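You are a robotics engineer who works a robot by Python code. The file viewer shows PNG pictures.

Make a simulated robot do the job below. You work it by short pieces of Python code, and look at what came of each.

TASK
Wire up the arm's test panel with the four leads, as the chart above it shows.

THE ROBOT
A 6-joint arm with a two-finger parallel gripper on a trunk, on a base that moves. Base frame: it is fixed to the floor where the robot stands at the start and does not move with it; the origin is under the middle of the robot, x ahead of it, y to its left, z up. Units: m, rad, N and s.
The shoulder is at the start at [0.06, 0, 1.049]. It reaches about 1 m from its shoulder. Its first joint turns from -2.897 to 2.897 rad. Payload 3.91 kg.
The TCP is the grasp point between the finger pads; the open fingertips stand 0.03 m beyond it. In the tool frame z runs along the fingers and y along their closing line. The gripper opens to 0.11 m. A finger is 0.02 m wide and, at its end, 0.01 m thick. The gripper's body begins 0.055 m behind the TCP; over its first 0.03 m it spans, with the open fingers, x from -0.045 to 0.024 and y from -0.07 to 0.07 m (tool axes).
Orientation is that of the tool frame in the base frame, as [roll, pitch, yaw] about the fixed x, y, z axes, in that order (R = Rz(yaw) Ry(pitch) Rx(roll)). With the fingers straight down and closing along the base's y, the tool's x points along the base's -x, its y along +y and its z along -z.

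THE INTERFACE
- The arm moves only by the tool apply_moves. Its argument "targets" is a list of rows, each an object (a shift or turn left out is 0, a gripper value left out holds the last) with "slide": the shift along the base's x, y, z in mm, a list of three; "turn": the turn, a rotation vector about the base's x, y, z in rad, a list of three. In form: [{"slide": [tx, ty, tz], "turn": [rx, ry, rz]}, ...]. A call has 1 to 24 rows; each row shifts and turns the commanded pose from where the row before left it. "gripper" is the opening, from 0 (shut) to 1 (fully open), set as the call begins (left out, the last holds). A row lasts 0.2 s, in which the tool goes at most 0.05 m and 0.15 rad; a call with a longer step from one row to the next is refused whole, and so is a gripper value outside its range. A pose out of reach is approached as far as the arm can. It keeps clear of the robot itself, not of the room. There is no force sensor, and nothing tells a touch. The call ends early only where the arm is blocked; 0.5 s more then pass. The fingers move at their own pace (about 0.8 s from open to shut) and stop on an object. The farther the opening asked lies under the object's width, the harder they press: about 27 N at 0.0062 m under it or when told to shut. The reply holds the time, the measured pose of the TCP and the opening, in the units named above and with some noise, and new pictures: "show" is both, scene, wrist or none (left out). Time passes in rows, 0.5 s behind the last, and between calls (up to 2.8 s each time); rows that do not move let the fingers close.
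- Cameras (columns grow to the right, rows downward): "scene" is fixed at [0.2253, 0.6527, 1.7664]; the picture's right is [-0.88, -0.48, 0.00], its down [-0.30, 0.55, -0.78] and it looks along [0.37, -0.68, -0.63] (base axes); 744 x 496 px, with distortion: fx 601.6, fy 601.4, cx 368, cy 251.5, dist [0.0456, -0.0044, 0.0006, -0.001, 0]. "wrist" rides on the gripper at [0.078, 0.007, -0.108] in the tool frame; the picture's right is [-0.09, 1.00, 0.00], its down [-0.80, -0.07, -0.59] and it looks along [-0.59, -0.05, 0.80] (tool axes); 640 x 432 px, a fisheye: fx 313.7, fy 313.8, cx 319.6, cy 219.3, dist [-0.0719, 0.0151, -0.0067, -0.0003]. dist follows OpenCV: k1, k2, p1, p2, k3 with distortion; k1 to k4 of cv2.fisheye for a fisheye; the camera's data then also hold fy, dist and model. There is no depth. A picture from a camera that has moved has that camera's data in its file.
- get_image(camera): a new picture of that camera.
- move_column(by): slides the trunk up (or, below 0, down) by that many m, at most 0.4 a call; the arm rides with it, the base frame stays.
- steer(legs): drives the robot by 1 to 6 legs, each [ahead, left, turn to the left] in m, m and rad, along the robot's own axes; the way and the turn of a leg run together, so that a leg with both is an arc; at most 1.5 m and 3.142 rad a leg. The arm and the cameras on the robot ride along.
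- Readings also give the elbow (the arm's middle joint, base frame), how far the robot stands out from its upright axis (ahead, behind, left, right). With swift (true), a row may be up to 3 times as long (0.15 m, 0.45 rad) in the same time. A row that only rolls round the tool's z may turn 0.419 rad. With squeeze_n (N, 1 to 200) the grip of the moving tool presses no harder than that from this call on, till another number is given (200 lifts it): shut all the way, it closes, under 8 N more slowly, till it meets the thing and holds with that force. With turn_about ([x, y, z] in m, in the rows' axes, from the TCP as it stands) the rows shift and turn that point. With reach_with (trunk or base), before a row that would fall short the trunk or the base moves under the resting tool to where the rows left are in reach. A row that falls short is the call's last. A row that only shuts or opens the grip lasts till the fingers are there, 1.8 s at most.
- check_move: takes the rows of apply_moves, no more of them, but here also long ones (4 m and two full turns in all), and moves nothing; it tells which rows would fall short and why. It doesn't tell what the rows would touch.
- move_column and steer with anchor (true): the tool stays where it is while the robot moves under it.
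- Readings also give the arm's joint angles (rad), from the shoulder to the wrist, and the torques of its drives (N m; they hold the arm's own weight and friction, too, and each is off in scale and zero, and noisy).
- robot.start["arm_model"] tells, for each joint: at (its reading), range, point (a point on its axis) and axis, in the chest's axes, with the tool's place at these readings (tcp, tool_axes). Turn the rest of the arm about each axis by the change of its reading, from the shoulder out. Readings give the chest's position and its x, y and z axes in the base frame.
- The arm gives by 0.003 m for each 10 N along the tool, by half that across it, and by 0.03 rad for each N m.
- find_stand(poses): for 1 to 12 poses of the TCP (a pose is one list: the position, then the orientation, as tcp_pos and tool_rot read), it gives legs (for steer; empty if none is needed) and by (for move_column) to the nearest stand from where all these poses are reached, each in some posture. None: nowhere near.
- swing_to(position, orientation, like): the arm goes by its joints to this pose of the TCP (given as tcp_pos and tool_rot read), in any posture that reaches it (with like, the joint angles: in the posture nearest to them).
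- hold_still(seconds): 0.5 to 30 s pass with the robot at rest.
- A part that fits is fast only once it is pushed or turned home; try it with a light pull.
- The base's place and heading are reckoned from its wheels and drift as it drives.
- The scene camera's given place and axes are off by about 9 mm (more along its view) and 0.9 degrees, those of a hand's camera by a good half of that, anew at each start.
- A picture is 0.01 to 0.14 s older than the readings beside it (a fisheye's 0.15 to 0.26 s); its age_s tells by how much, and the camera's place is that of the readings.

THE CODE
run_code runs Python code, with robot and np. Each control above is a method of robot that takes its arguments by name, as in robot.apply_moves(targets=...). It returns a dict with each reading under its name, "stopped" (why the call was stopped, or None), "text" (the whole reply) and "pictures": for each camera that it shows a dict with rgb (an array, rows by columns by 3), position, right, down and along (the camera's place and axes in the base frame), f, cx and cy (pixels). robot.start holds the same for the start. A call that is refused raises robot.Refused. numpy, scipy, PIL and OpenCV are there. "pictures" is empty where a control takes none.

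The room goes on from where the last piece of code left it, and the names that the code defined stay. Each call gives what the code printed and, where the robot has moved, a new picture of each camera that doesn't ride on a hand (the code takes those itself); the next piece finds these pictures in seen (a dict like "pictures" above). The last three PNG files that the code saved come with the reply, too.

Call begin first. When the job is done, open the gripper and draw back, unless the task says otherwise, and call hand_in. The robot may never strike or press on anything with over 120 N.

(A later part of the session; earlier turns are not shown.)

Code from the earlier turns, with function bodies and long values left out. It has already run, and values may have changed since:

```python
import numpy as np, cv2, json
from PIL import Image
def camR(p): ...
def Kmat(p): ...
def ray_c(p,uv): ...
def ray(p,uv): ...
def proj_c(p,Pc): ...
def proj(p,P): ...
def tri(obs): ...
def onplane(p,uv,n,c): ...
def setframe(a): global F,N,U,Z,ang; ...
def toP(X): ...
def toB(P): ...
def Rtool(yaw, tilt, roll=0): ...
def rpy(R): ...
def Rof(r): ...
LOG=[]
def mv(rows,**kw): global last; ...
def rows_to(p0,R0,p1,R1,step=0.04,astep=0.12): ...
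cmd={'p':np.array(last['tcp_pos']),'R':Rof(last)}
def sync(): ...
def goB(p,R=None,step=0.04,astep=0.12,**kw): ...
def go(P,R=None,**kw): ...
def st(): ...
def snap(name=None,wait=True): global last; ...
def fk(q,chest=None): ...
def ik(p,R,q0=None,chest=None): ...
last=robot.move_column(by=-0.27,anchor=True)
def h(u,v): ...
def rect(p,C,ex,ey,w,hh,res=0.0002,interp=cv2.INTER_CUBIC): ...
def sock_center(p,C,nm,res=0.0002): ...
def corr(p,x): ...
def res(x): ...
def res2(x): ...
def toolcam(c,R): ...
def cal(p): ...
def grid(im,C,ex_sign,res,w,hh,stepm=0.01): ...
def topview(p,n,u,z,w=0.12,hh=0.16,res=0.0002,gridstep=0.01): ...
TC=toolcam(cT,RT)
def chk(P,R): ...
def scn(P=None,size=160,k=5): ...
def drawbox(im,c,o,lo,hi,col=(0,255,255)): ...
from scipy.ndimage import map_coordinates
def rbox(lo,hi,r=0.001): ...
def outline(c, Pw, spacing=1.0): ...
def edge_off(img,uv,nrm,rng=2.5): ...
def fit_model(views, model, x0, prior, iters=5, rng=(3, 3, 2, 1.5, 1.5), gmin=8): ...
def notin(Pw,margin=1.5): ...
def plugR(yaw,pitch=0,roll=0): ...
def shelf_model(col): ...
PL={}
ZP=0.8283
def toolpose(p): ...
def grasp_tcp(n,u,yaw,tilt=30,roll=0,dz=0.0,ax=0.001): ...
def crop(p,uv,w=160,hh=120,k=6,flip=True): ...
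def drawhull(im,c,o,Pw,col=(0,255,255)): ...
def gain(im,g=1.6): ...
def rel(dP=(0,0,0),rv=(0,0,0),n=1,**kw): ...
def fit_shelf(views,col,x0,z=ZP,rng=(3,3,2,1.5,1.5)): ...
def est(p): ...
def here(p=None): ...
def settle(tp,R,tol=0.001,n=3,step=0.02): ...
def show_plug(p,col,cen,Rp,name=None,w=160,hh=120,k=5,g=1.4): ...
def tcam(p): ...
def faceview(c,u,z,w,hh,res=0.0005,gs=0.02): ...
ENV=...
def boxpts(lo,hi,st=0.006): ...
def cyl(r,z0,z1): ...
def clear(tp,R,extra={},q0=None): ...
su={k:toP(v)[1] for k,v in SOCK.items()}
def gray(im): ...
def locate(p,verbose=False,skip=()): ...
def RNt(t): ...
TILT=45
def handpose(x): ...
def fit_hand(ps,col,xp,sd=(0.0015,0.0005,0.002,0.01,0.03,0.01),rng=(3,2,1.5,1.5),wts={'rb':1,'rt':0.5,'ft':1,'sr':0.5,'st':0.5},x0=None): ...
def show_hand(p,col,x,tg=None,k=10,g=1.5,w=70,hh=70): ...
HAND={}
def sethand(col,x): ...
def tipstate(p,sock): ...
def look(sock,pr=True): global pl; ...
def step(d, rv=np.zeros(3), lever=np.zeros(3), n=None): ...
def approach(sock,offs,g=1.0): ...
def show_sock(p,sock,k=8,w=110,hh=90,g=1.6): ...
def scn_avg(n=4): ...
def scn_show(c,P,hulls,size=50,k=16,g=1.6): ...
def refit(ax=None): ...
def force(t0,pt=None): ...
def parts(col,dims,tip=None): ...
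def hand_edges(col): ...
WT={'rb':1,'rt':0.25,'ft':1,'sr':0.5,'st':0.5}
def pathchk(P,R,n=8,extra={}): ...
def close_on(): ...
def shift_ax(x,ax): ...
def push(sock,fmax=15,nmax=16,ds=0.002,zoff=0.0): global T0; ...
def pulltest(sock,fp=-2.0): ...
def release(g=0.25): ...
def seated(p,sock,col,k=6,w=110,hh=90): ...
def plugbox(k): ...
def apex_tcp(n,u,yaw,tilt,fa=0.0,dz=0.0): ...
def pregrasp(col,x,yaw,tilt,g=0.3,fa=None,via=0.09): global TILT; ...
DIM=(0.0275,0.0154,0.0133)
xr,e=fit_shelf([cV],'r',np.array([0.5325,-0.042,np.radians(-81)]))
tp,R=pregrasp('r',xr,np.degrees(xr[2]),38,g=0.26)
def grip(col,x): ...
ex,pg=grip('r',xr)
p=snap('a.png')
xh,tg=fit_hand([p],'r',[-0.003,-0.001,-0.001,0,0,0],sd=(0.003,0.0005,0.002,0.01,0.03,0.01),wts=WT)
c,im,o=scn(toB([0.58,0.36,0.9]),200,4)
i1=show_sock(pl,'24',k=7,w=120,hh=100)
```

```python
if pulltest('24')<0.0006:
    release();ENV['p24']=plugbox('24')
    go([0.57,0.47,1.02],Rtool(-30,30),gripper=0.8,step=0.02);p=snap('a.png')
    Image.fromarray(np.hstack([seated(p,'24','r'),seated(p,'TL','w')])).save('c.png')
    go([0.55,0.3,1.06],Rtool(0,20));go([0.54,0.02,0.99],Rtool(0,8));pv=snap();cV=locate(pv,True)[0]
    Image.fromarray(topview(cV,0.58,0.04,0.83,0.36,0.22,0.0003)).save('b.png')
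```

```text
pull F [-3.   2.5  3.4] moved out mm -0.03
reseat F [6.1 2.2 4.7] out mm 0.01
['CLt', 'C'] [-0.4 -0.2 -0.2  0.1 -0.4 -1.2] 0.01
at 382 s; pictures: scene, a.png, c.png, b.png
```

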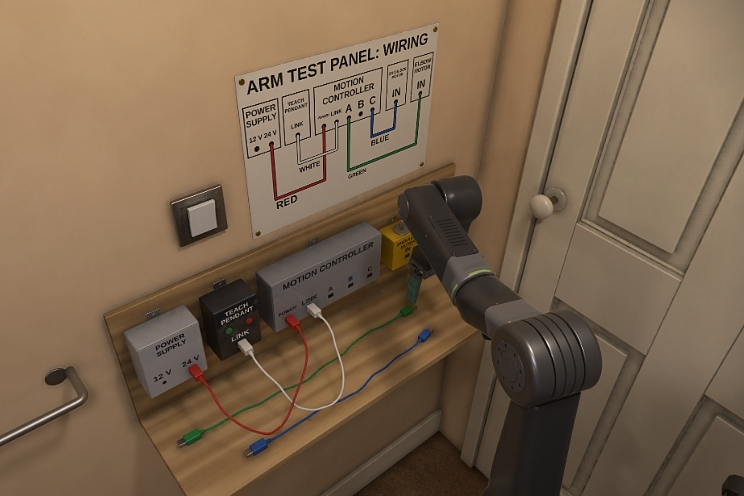

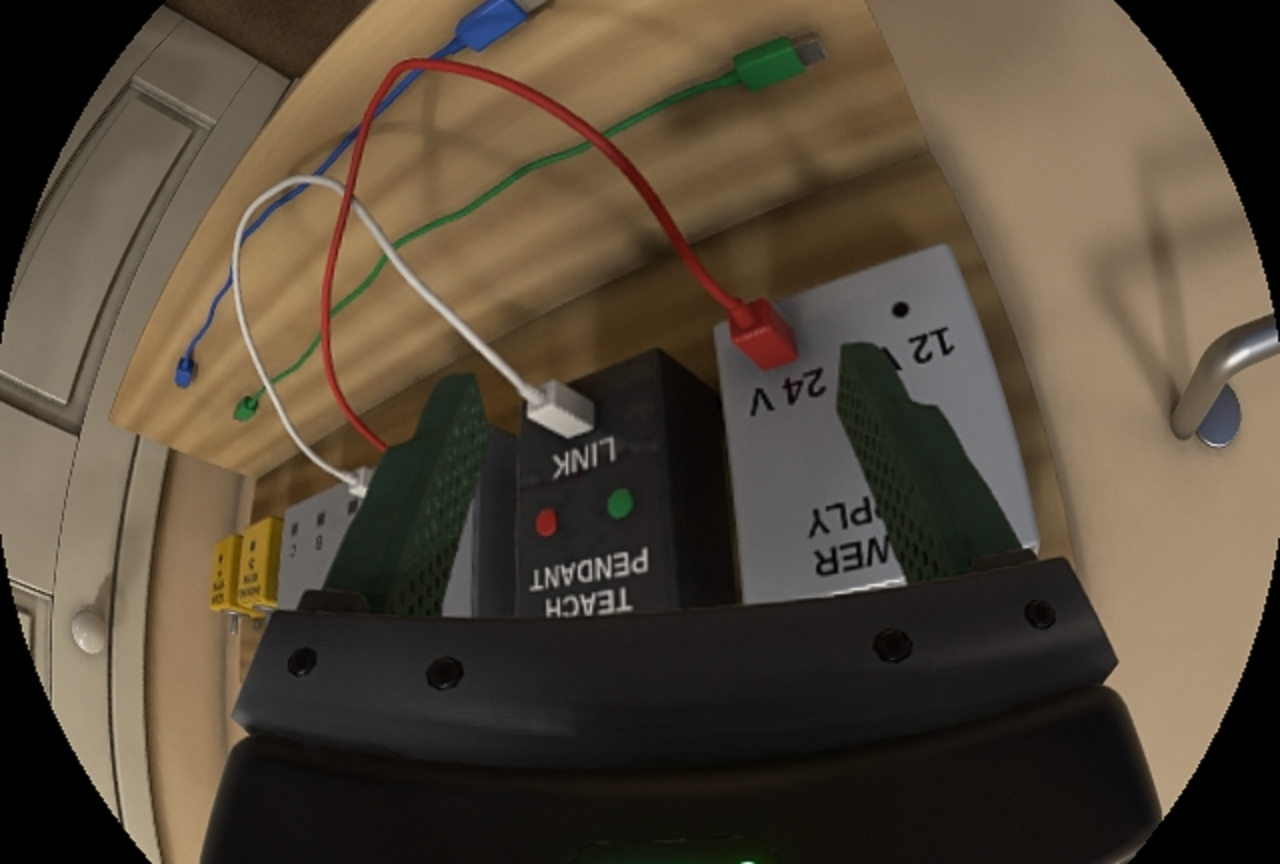

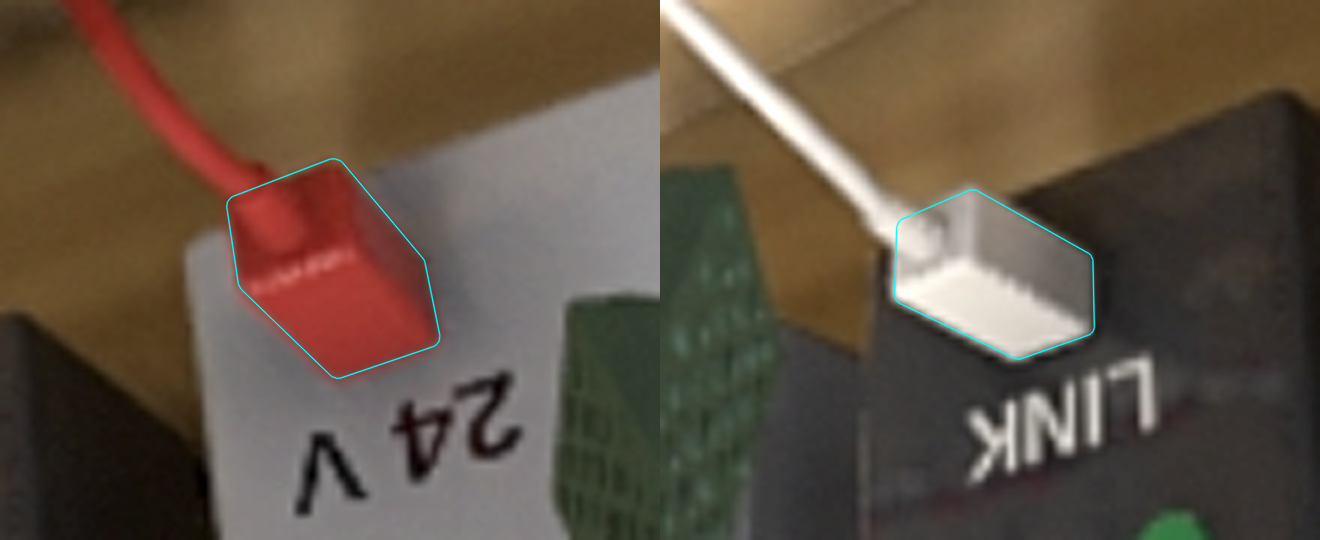

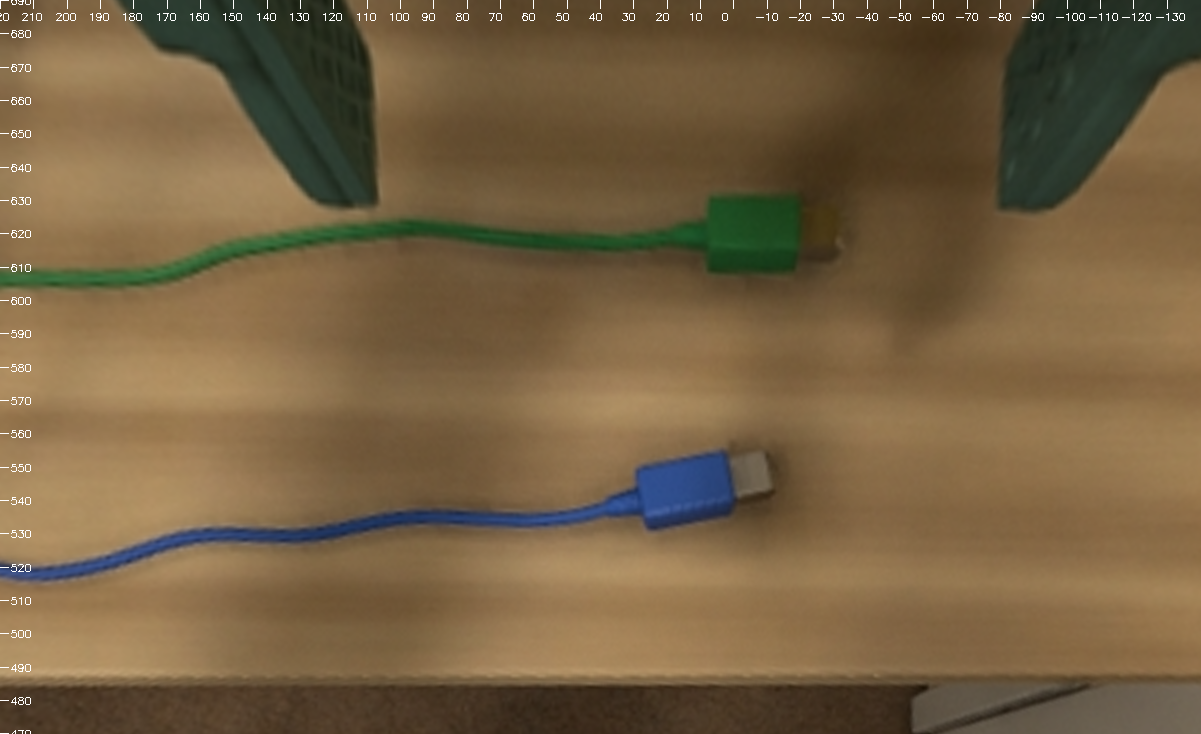

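```python
xg,e=fit_shelf([cV],'g',PL['gR'][[0,1,3]]);print(xg,np.degrees(xg[2]),e)
tp,R=pregrasp('g',xg,-68,40,g=0.32)
ex,pg=grip('g',xg)
rel([-0.003,0,0.012],n=3)
tp2,R2=apex_tcp(0.60,-0.21,-75,40,-0.006,dz=0.015);c_,j6=pathchk(toP(tp2),R2);assert c_>5
goB(tp2,R2,step=0.01);here()
tp3,R3=apex_tcp(0.60,-0.19,-75,40,-0.006,dz=0.0005);print(clear(tp3,R3))
goB(tp3+[0,0,0.008],R3,step=0.008);here();p=settle(tp3,R3,step=0.004,n=1)
Image.fromarray(p['rgb']).resize((1280,864),Image.BICUBIC).save('a.png')
```

```text
[ 0.6207 -0.0061 -1.5633] -89.56881608409978 0.09933010634024096
clear (7.5, 'rail', 'MC')
min j6 1.08  j2 min 0.24  max|j7| 1.48 (25.0, 'rail', 'MC')
settle err [-0.3  1.4  0.8] 2
t 389.9 tcpP [0.6102 0.0201 0.8632] err mm [-0.4  0.3 -0.5] rot err [-0.    -0.     0.001] gap 0.0357 q [0.476, 0.443, 0.0, 1.613, -0.819, 0.909, 1.557]
settle err [ 0.1 -0.4  1. ] 1
expected in hand [-2.4  0.2 -1.4]
gap 0.0156 0.0148
min j6 0.81  j2 min 0.46  max|j7| 1.51 (8.8, 'rail', 'SH')
([(20.4, 'rail', 'EL'), (22.5, 'block', 'EL')], np.float64(0.0))
settle err [-0.2 -2.9 -0.2] 1
at 406 s; pictures: scene, b.png, a.png
```

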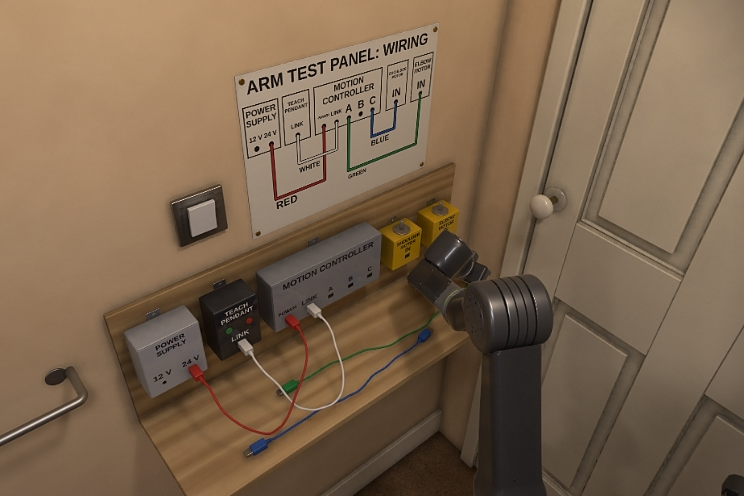

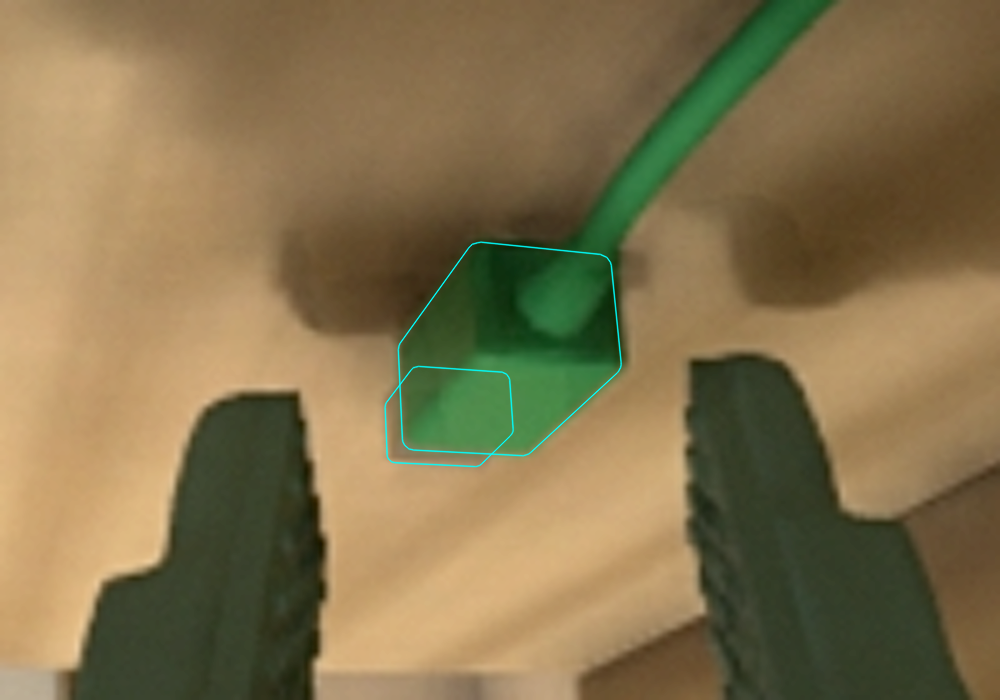

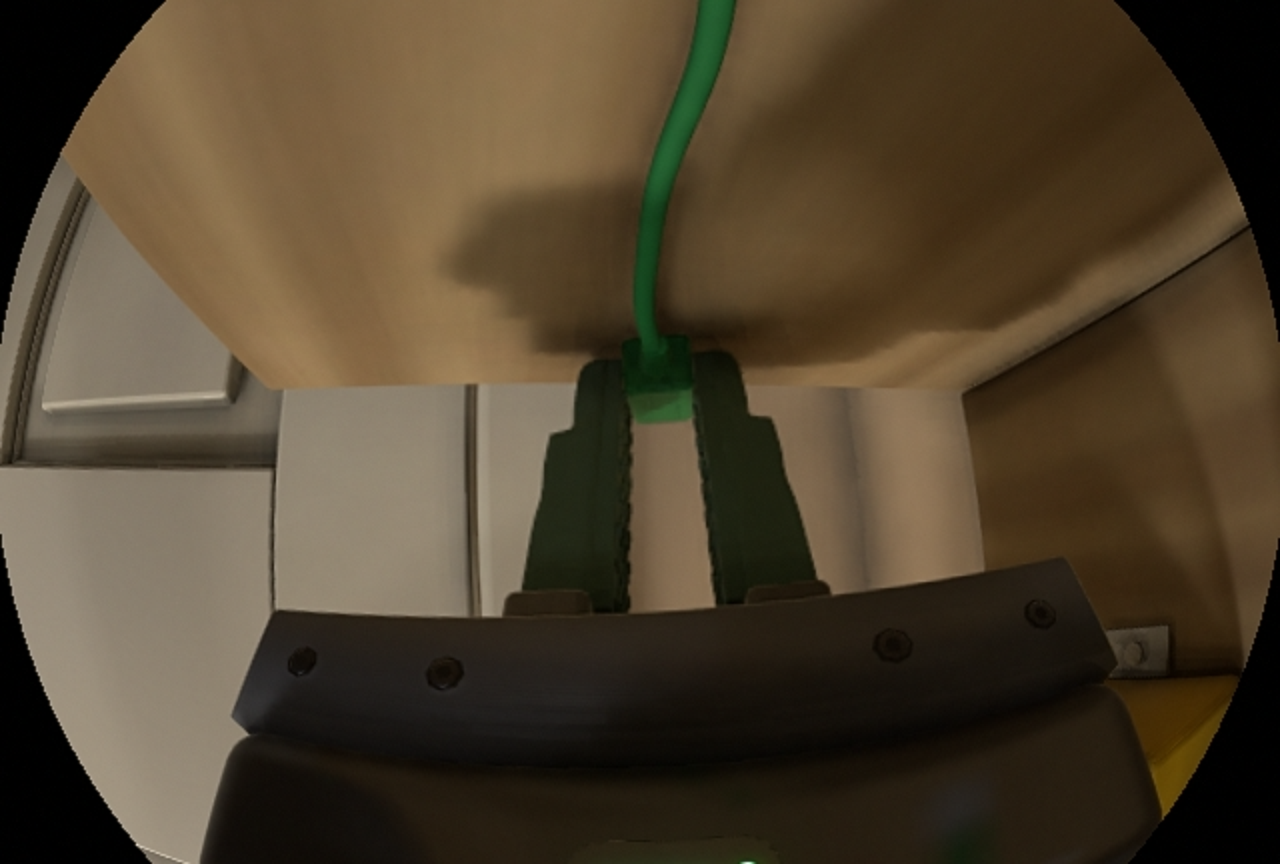

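```python
tp3,R3=apex_tcp(0.597,-0.196,-90,40,-0.006,dz=0.0005);print(clear(tp3,R3))
rel([0,0,0.006],n=2);goB(tp3+[0,0,0.006]-0.012*U,R3,step=0.004,astep=0.05);here();goB(tp3+[0,0,0.006]+0.004*U,R3,step=0.004);here();settle(tp3+0.004*U,R3,step=0.004,n=1)
rel(n=4,gripper=0.27);p=here();goB(cmd['p']-0.05*cmd['R'][:,2]-0.012*N,step=0.01)
go([0.54,-0.08,1.0],Rtool(-30,25));here()
go([0.54,0.0,0.99],Rtool(0,8),gripper=0.6);pv=snap('a.png');cV=locate(pv,True)[0]
Image.fromarray(topview(cV,0.58,-0.03,0.83,0.42,0.22,0.0003)).save('b.png')
```

```text
([(10.3, 'rail', 'EL'), (11.3, 'block', 'EL')], np.float64(0.0))
settle err [1.  0.1 1.1] 1
['CLt', 'A', 'SH'] [-0.8 -0.3 -0.3 -0.2 -0.2 -0.1] 0.06
at 420 s; pictures: scene, a.png, b.png
```

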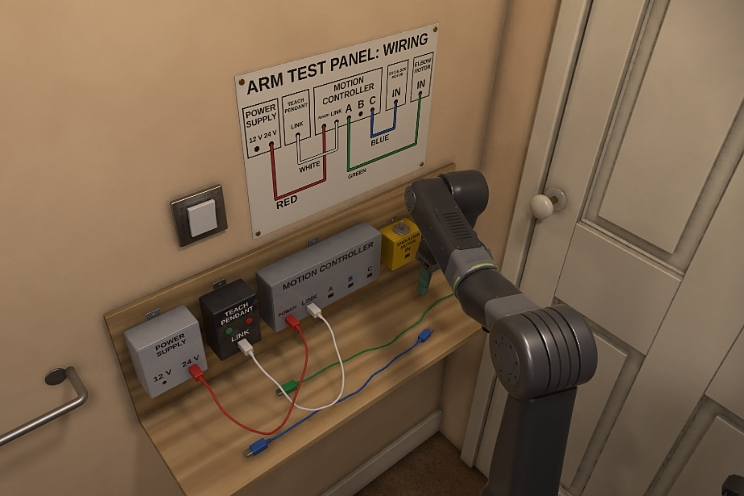

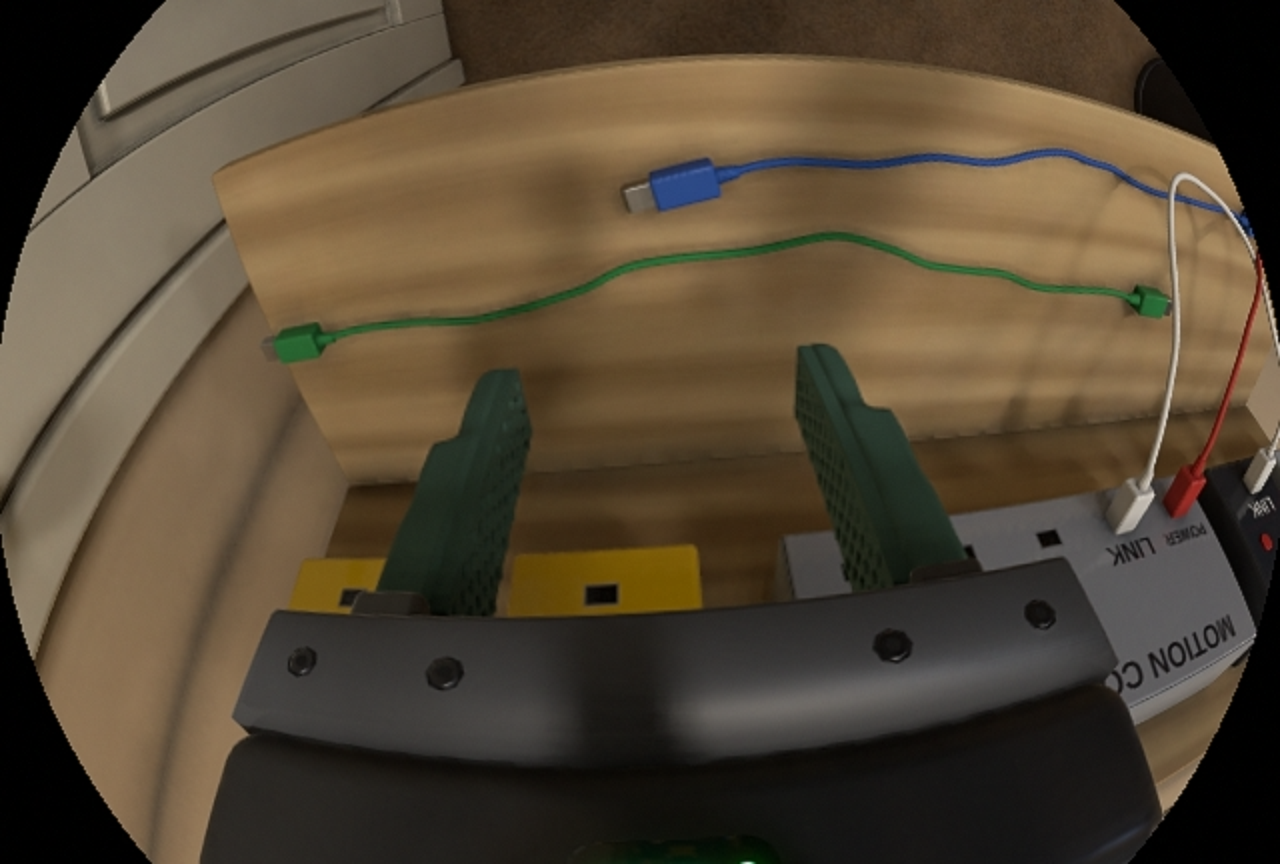

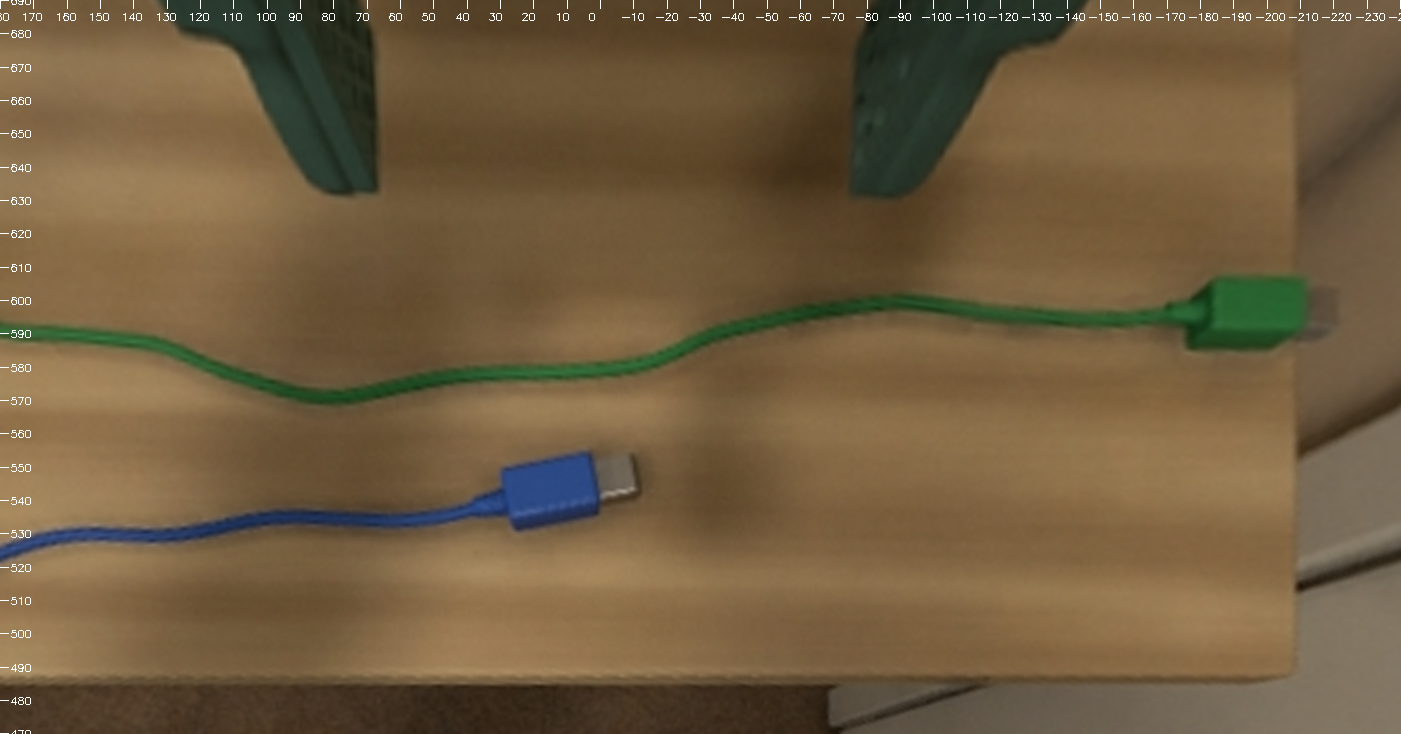

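```python
xb,e=fit_shelf([cV],'b',np.array([0.5445,0.0145,np.radians(-80)]));print(xb,np.degrees(xb[2]),e)
tp,R=pregrasp('b',xb,np.degrees(xb[2]),38,g=0.26,fa=-0.0075)
ex,pg=grip('b',xb)
rel([0,0,0.03],n=4);p=here()
xh,tg=fit_hand([p],'b',[-0.002,-0.001,-0.001,0,0,0],sd=(0.003,0.0005,0.002,0.01,0.03,0.01),wts=WT)
Image.fromarray(np.hstack([show_hand(pg,'b',xh),show_hand(p,'b',xh,tg)])).save('c.png')
for P,y in [([0.57,-0.175,0.90],-80),([0.57,-0.155,1.02],-60)]:
    c_,j6=pathchk(P,Rtool(y,38));assert c_>10 and j6>0.3
    go(P,Rtool(y,38),step=0.01,astep=0.06)
p=snap();c=scn();Image.fromarray(cv2.resize(c['rgb'][230:480,200:520],None,fx=4,fy=4,interpolation=cv2.INTER_CUBIC)).save('a.png')
```

```text
[ 0.543   0.0149 -1.3698] -78.48335283842194 0.10308783018261176
clear (45.8, 'cam', 'shelf')
min j6 1.17  j2 min 0.17  max|j7| 1.66 (77.8, 'block', 'pCL')
settle err [-0.7 -1.5 -1.7] 2
t 428.2 tcpP [0.537  0.0403 0.8617] err mm [ 0.   0.7 -0.2] rot err [-0.001 -0.001  0.   ] gap 0.0289 q [0.429, 0.332, 0.0, 1.752, -0.771, 1.026, 1.724]
settle err [-0.6 -0.8  0.2] 1
expected in hand [-1.2  0.8 -0.4]
gap 0.0154 0.0149
hand mm [-5.17 -1.    1.78] deg(yaw,pitch,roll) [-0.1 -0.6 -0.1] {'rb': -0.27, 'rt': 1.22, 'ft': 0.02, 'sr': -0.09, 'st': 0.3}
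min j6 0.94  j2 min 0.33  max|j7| 1.62 (40.7, 'rail', 'EL')
min j6 0.95  j2 min 0.39  max|j7| 1.16 (41.8, 'rail', 'EL')
at 446 s; pictures: scene, b.png, c.png, a.png
```

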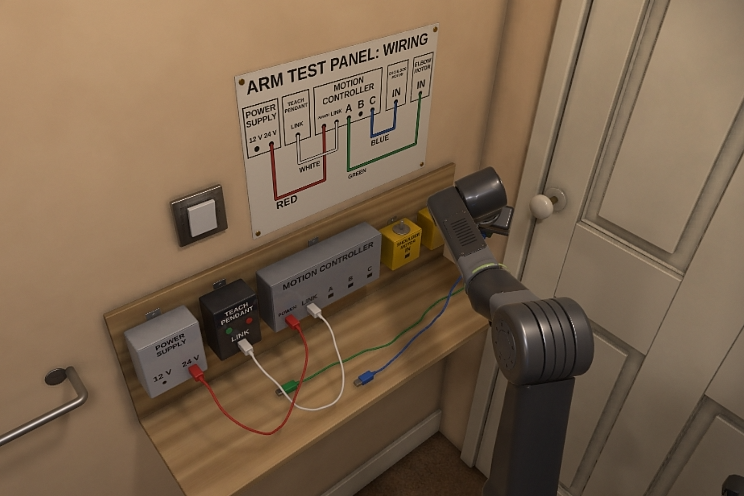

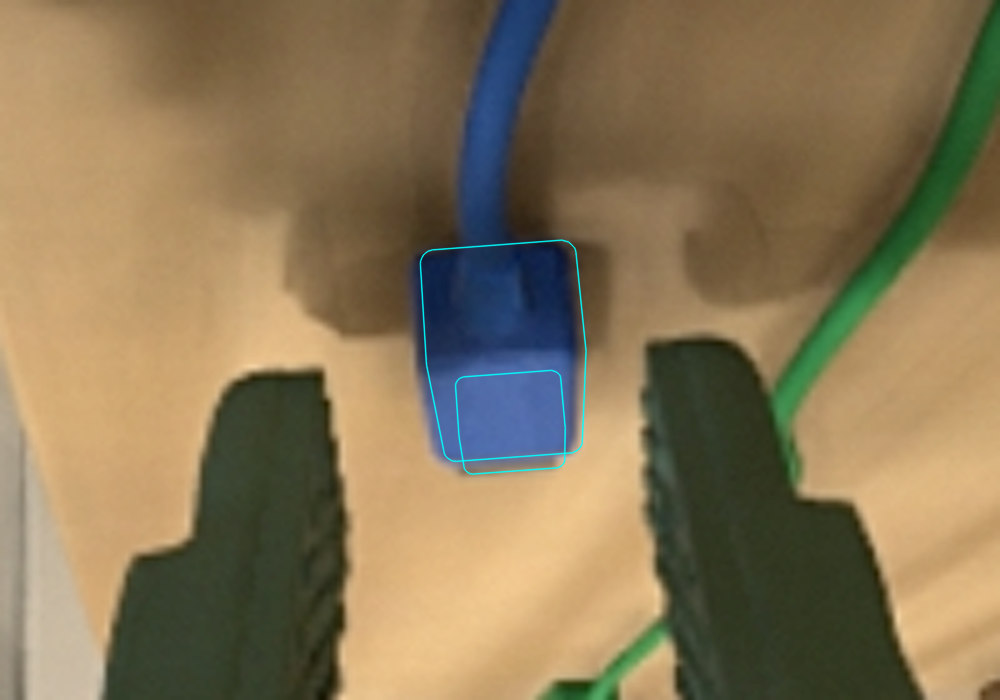

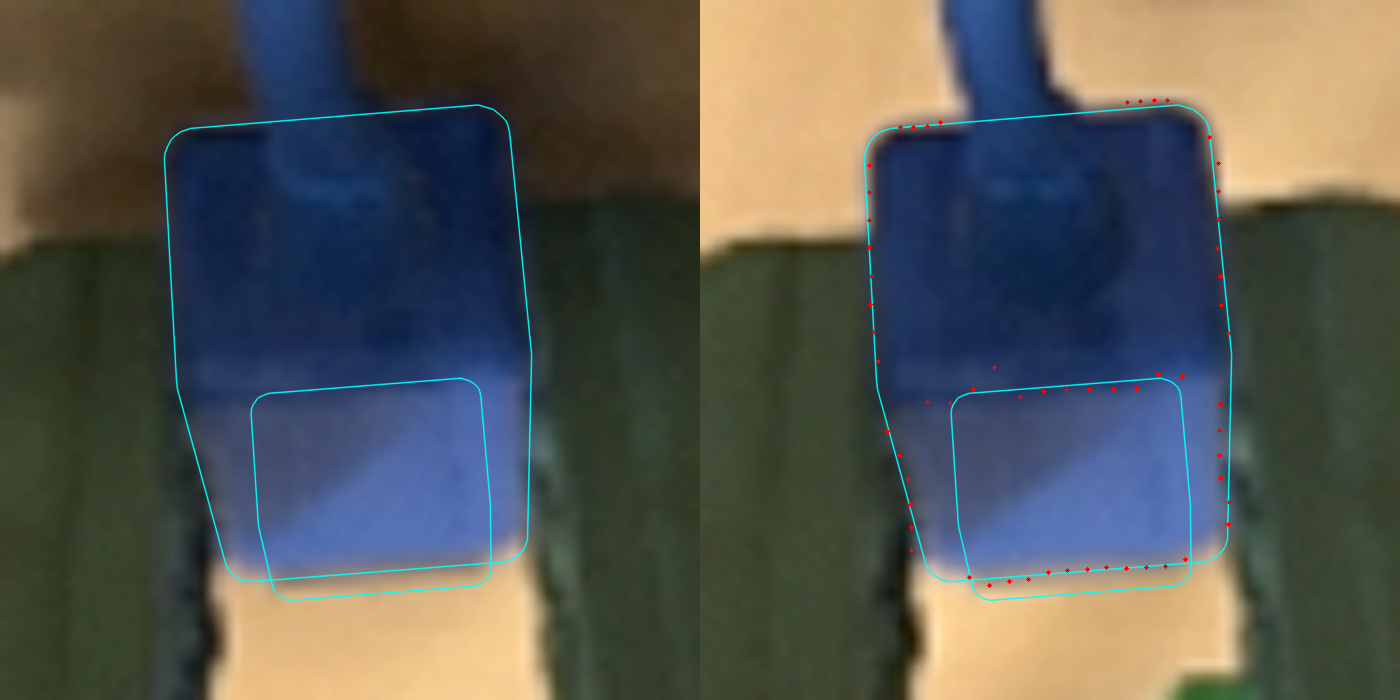

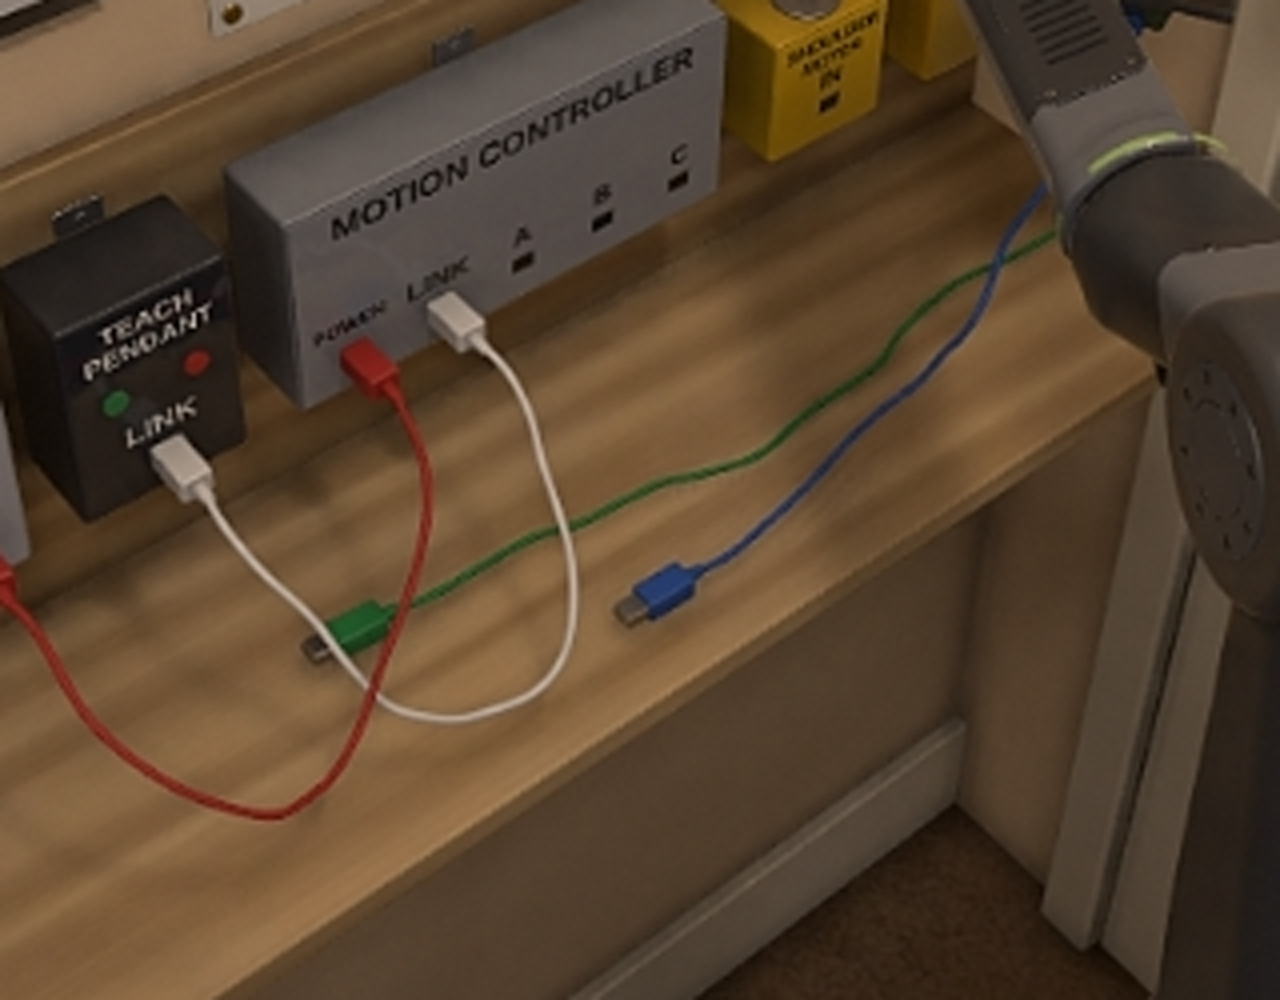

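```python
xh_b=xh.copy();here(p)
for P,y in [([0.59,-0.10,1.0],-25),([0.585,su['SH'],0.978],0)]:
    c_,j6=pathchk(P,Rtool(y,38));assert c_>10 and j6>0.3
    go(P,Rtool(y,38),step=0.008,astep=0.05)
p=snap('a.png');c=scn()
xh,tg=fit_hand([p],'b',[-0.002,-0.001,0.0,0,0,0],sd=(0.003,0.0005,0.002,0.01,0.03,0.01),wts=WT)
Image.fromarray(np.hstack([cv2.resize(c['rgb'][245:420,290:500],None,fx=4,fy=4,interpolation=cv2.INTER_CUBIC),show_hand(p,'b',xh,tg)])).save('b.png')
```

```text
min j6 0.93  j2 min 0.32  max|j7| 0.59 (68.8, 'rail', 'knob')
min j6 0.94  j2 min 0.28  max|j7| 0.61 (72.4, 'rail', 'SH')
hand mm [-7.01 -0.97  2.81] deg(yaw,pitch,roll) [-0.2 -0.7 -0.1] {'rb': -0.33, 'rt': 0.8, 'ft': 0.02, 'sr': -0.05, 'st': 0.31}
at 451 s; pictures: scene, a.png, b.png
```

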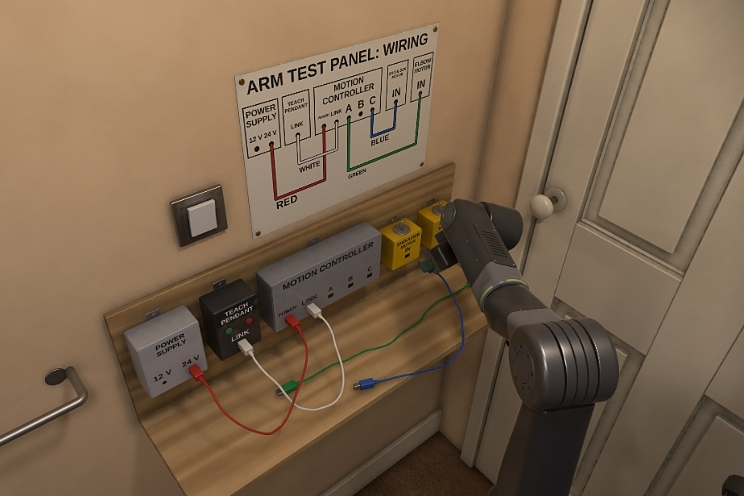

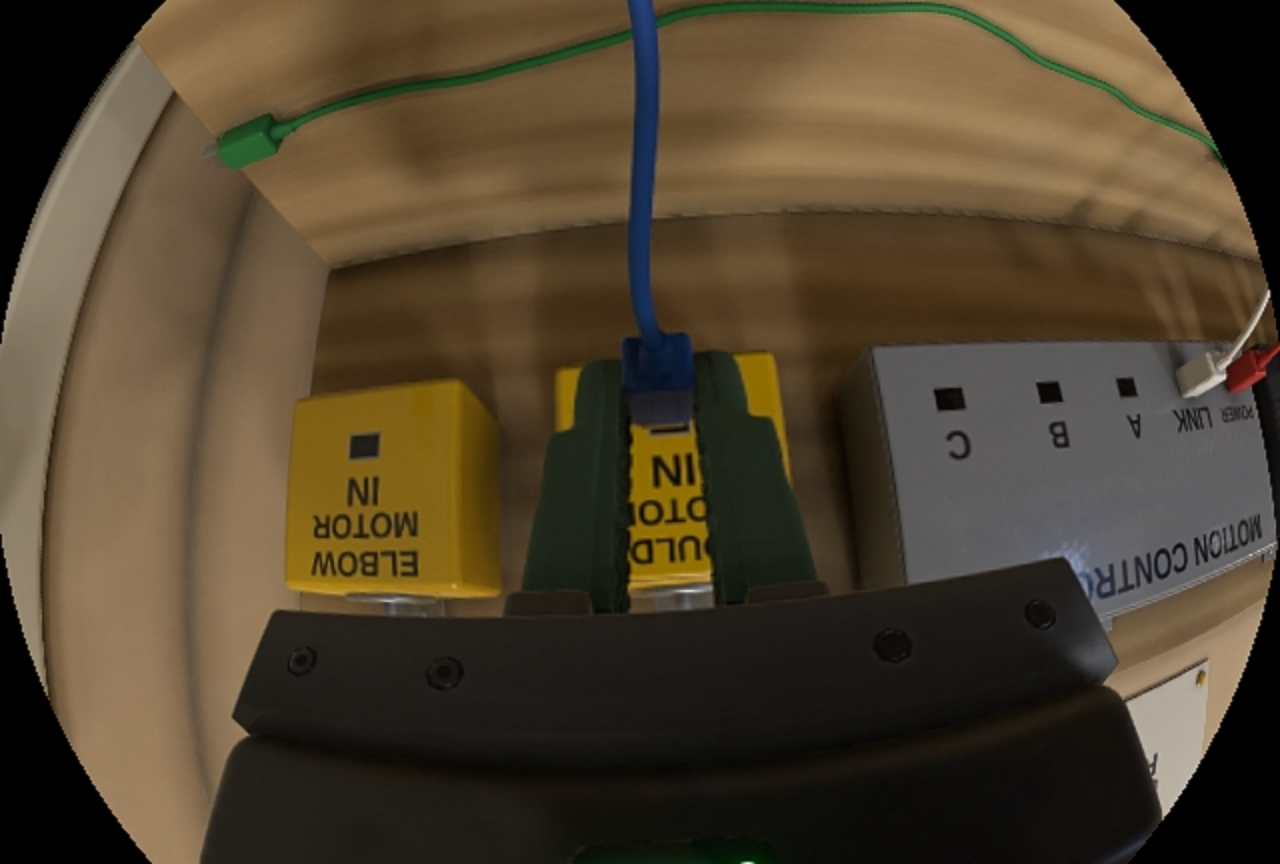

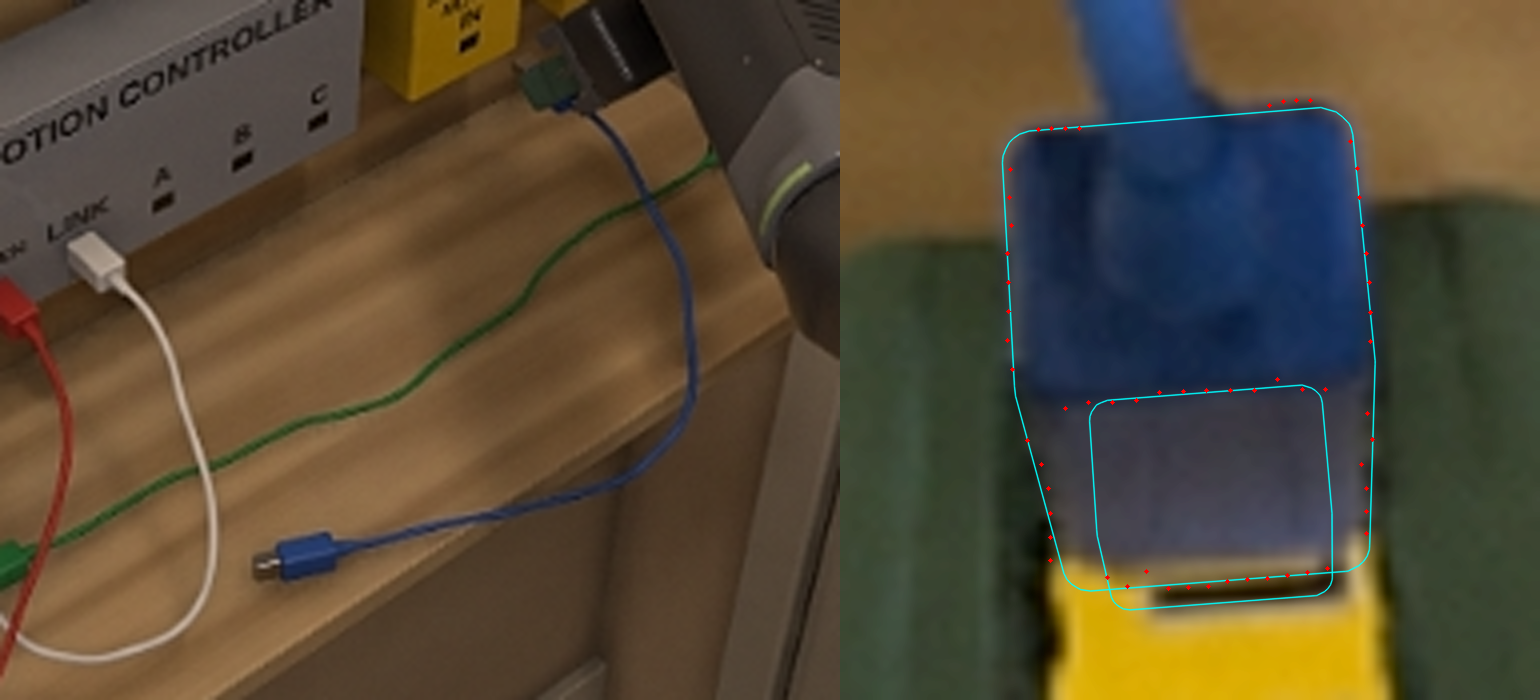

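```python
def chroma(p,col):
    a=p['rgb'].astype(np.float32)+8;s_=a.sum(2,keepdims=True);q=dict(p);q['rgb']=np.clip(a/s_*400,0,255);return q
def prof(p,u0=329,w=6):
    vs=np.arange(160,222);return np.array([np.mean([map_coordinates(p['rgb'][...,k].astype(float),[[v-0.075*du for du in range(-w,w+1)],[u0+0.09*(v-190)+du for du in range(-w,w+1)]],order=1) for k in range(3)],1) for v in vs]),vs
for q in (pg,LOG[-3],p):
    pr,vs=prof(q);print(' '.join('%d:%s'%(v,','.join('%d'%x for x in c_)) for v,c_ in zip(vs,pr) if v>=205 and v<=217))
pc,Rp=handpose(xh)
for nm,P in [('body',[DIM[0]/2-0.0009,0,DIM[2]/2-0.0001]),('tip',[DIM[0]/2+0.012-0.0007,0,0.004-0.0001])]: print(nm,proj(TC,pc+Rp@P))
xq,tg=fit_hand([chroma(p,'b')],'b',[-0.003,-0.001,0.001,0,0.015,0],sd=(0.002,0.0005,0.002,0.01,0.03,0.01),wts=WT,rng=(2,1.5,1.5))
xq2,tg2=fit_hand([p],'b',xq,sd=(0.002,0.0005,0.002,0.01,0.03,0.01),wts=WT,rng=(1,1))
Image.fromarray(np.hstack([show_hand(p,'b',xq,tg),show_hand(p,'b',xq2,tg2)])).save('b.png')
```

```text
205:44,60,102 206:45,62,106 207:46,63,108 208:46,64,110 209:46,65,112 210:48,65,110 211:55,66,100 212:68,69,84 213:91,80,73 214:117,96,72 215:137,110,77 216:143,113,76 217:145,114,76
205:46,62,103 206:47,65,108 207:48,66,111 208:49,67,114 209:49,68,115 210:52,69,113 211:60,71,104 212:79,80,93 213:103,91,83 214:126,104,78 215:141,113,77 216:144,113,73 217:144,113,72
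205:35,34,42 206:36,35,44 207:37,37,46 208:38,38,48 209:39,40,50 210:42,41,49 211:52,46,44 212:72,62,45 213:72,59,34 214:51,40,18 215:27,19,5 216:61,52,33 217:102,85,46
body [[331.3043 213.5472]]
tip [[331.7721 215.683 ]]
hand mm [-5.78 -0.93  1.77] deg(yaw,pitch,roll) [-0.4  2.3 -0. ] {'rb': 0.04, 'rt': 0.06, 'ft': 0.03, 'sr': -0.24, 'st': 0.3}
hand mm [-6.32 -1.    1.97] deg(yaw,pitch,roll) [-0.4  2.  -0.2] {'rb': -0.17, 'rt': 0.48, 'ft': 0.01, 'sr': -0.09, 'st': 0.13}
at 451 s; pictures: b.png
```

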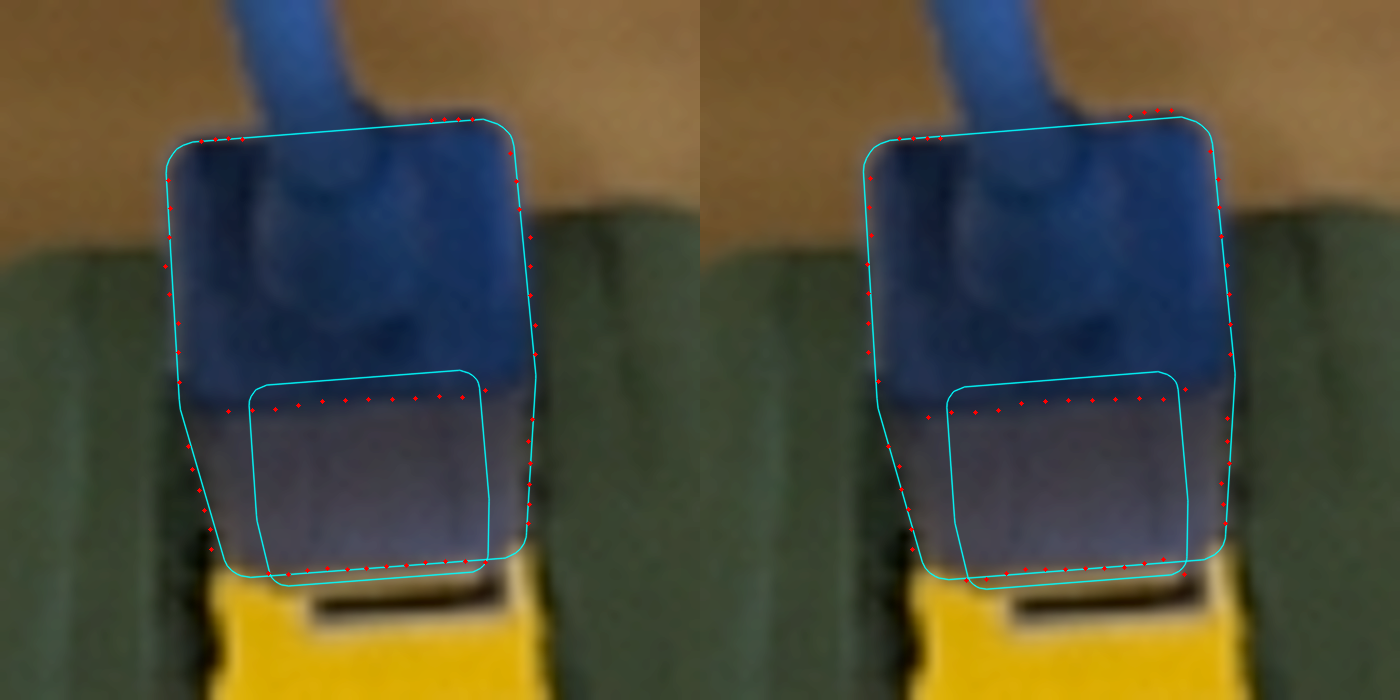

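```python
def fit_fixed(p,col,ax,x0):
    P,T,lab=hand_edges(col);x0=shift_ax(x0,ax);q=chroma(p,col)
    x,tg=fit_hand([q],col,x0,sd=(0.00002,0.0005,0.003,0.01,0.03,0.01),wts={'rb':1,'rt':0.25,'ft':1,'sr':0.3,'st':0.3},rng=(1.5,1.2,1.2));return x,tg
xh,tg=fit_fixed(p,'b',-0.0027,xq);sethand('b',xh)
approach('SH',[-0.024,-0.018,-0.013,-0.009,-0.006]);locate(pl,True)
i1=show_sock(pl,'SH',k=7,w=120,hh=100)
push('SH',nmax=18);fit_fixed(pl,'b',-0.0027,xh)
Image.fromarray(np.hstack([i1,show_sock(pl,'SH',k=7,w=120,hh=100)])).save('b.png')
```

```text
hand mm [-2.7  -0.97  0.55] deg(yaw,pitch,roll) [-0.4  1.3 -0.1] {'rb': -0.07, 'rt': 0.57, 'ft': -0.02, 'sr': -0.05, 'st': 0.39}
tip n,u,z mm [-36.56  -1.52   9.25] rot deg [ 0.21  1.06 -0.27] marks 9 0.07 gap 0.0149 tq [0.1, -14.95, -0.27, -9.4, -0.52, -0.55, 0.03]
tip n,u,z mm [-23.56   0.63  -0.1 ] rot deg [ 0.06  0.1  -0.29] marks 10 0.06 gap 0.0149 tq [0.41, -15.34, -0.26, -9.24, -0.52, -0.56, 0.02]
tip n,u,z mm [-17.19   0.33  -0.66] rot deg [-0.21 -0.22  0.22] marks 10 0.07 gap 0.0149 tq [0.22, -16.24, -0.32, -9.21, -0.54, -0.58, 0.01]
tip n,u,z mm [-13.69  -0.5   -0.18] rot deg [-0.22 -0.24  0.19] marks 10 0.08 gap 0.0149 tq [0.11, -16.07, -0.11, -9.22, -0.55, -0.6, -0.02]
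tip n,u,z mm [-9.65  0.69 -0.43] rot deg [-0.21 -0.25  0.23] marks 10 0.08 gap 0.0149 tq [0.2, -16.12, -0.23, -9.35, -0.53, -0.61, 0.03]
tip n,u,z mm [-5.59 -0.21  1.  ] rot deg [-0.22 -0.34  0.2 ] marks 10 0.07 gap 0.0149 tq [0.17, -16.23, -0.06, -9.35, -0.55, -0.6, 0.01]
['A', 'At', 'B', 'Bt', 'C', 'Ct', 'SHt', 'EL', 'ELt', 'ELm'] [-0.7 -1.2  0.9 -0.5 -1.3  0.1] 0.07
tip [-3.63 -0.29 -0.17] rot [-0.2 -0.2  0.2] F [-0.2  0.1  0.4]
tip [-1.64  0.42  0.03] rot [-0.2 -0.3  0.2] F [-0.2  0.1  0.5]
tip [ 0.57 -0.55 -0.52] rot [-0.2 -0.3  0.3] F [-0.3 -0.2  1.2]
tip [ 1.82 -0.15 -0.5 ] rot [-0.2 -0.1  0.2] F [1.8 0.3 1.5]
tip [ 2.84 -0.26 -0.43] rot [-0.2  0.1  0.2] F [ 3.7 -0.2  3.7]
tip [ 5.2  -0.26 -0.44] rot [-0.2  0.1  0.3] F [ 3.9 -0.2  3.6]
tip [ 6.45 -0.19 -0.44] rot [-0.2  0.3  0.2] F [7.2 0.1 3.2]
tip [ 7.07 -0.16 -0.43] rot [-0.2  0.5  0.2] F [9.3 0.2 4.3]
tip [ 7.84 -0.22 -0.42] rot [-0.2  0.8  0.2] F [11.2  0.5  4.6]
tip [11.62 -0.03 -0.36] rot [-0.2  0.5  0.3] F [8.9 0.3 4.2]
tip [11.83 -0.04 -0.39] rot [-0.1  0.9  0.4] F [14.  -2.5  4.1]
tip [11.93 -0.07 -0.38] rot [-0.1  1.1  0.2] F [18.5 -1.5  4.8]
hand mm [-2.7  -0.98  0.62] deg(yaw,pitch,roll) [-0.4  0.8 -0.1] {'rb': -0.07, 'rt': 0.93, 'ft': -0.06, 'sr': 0.07, 'st': -0.05}
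at 471 s; pictures: scene, b.png
```

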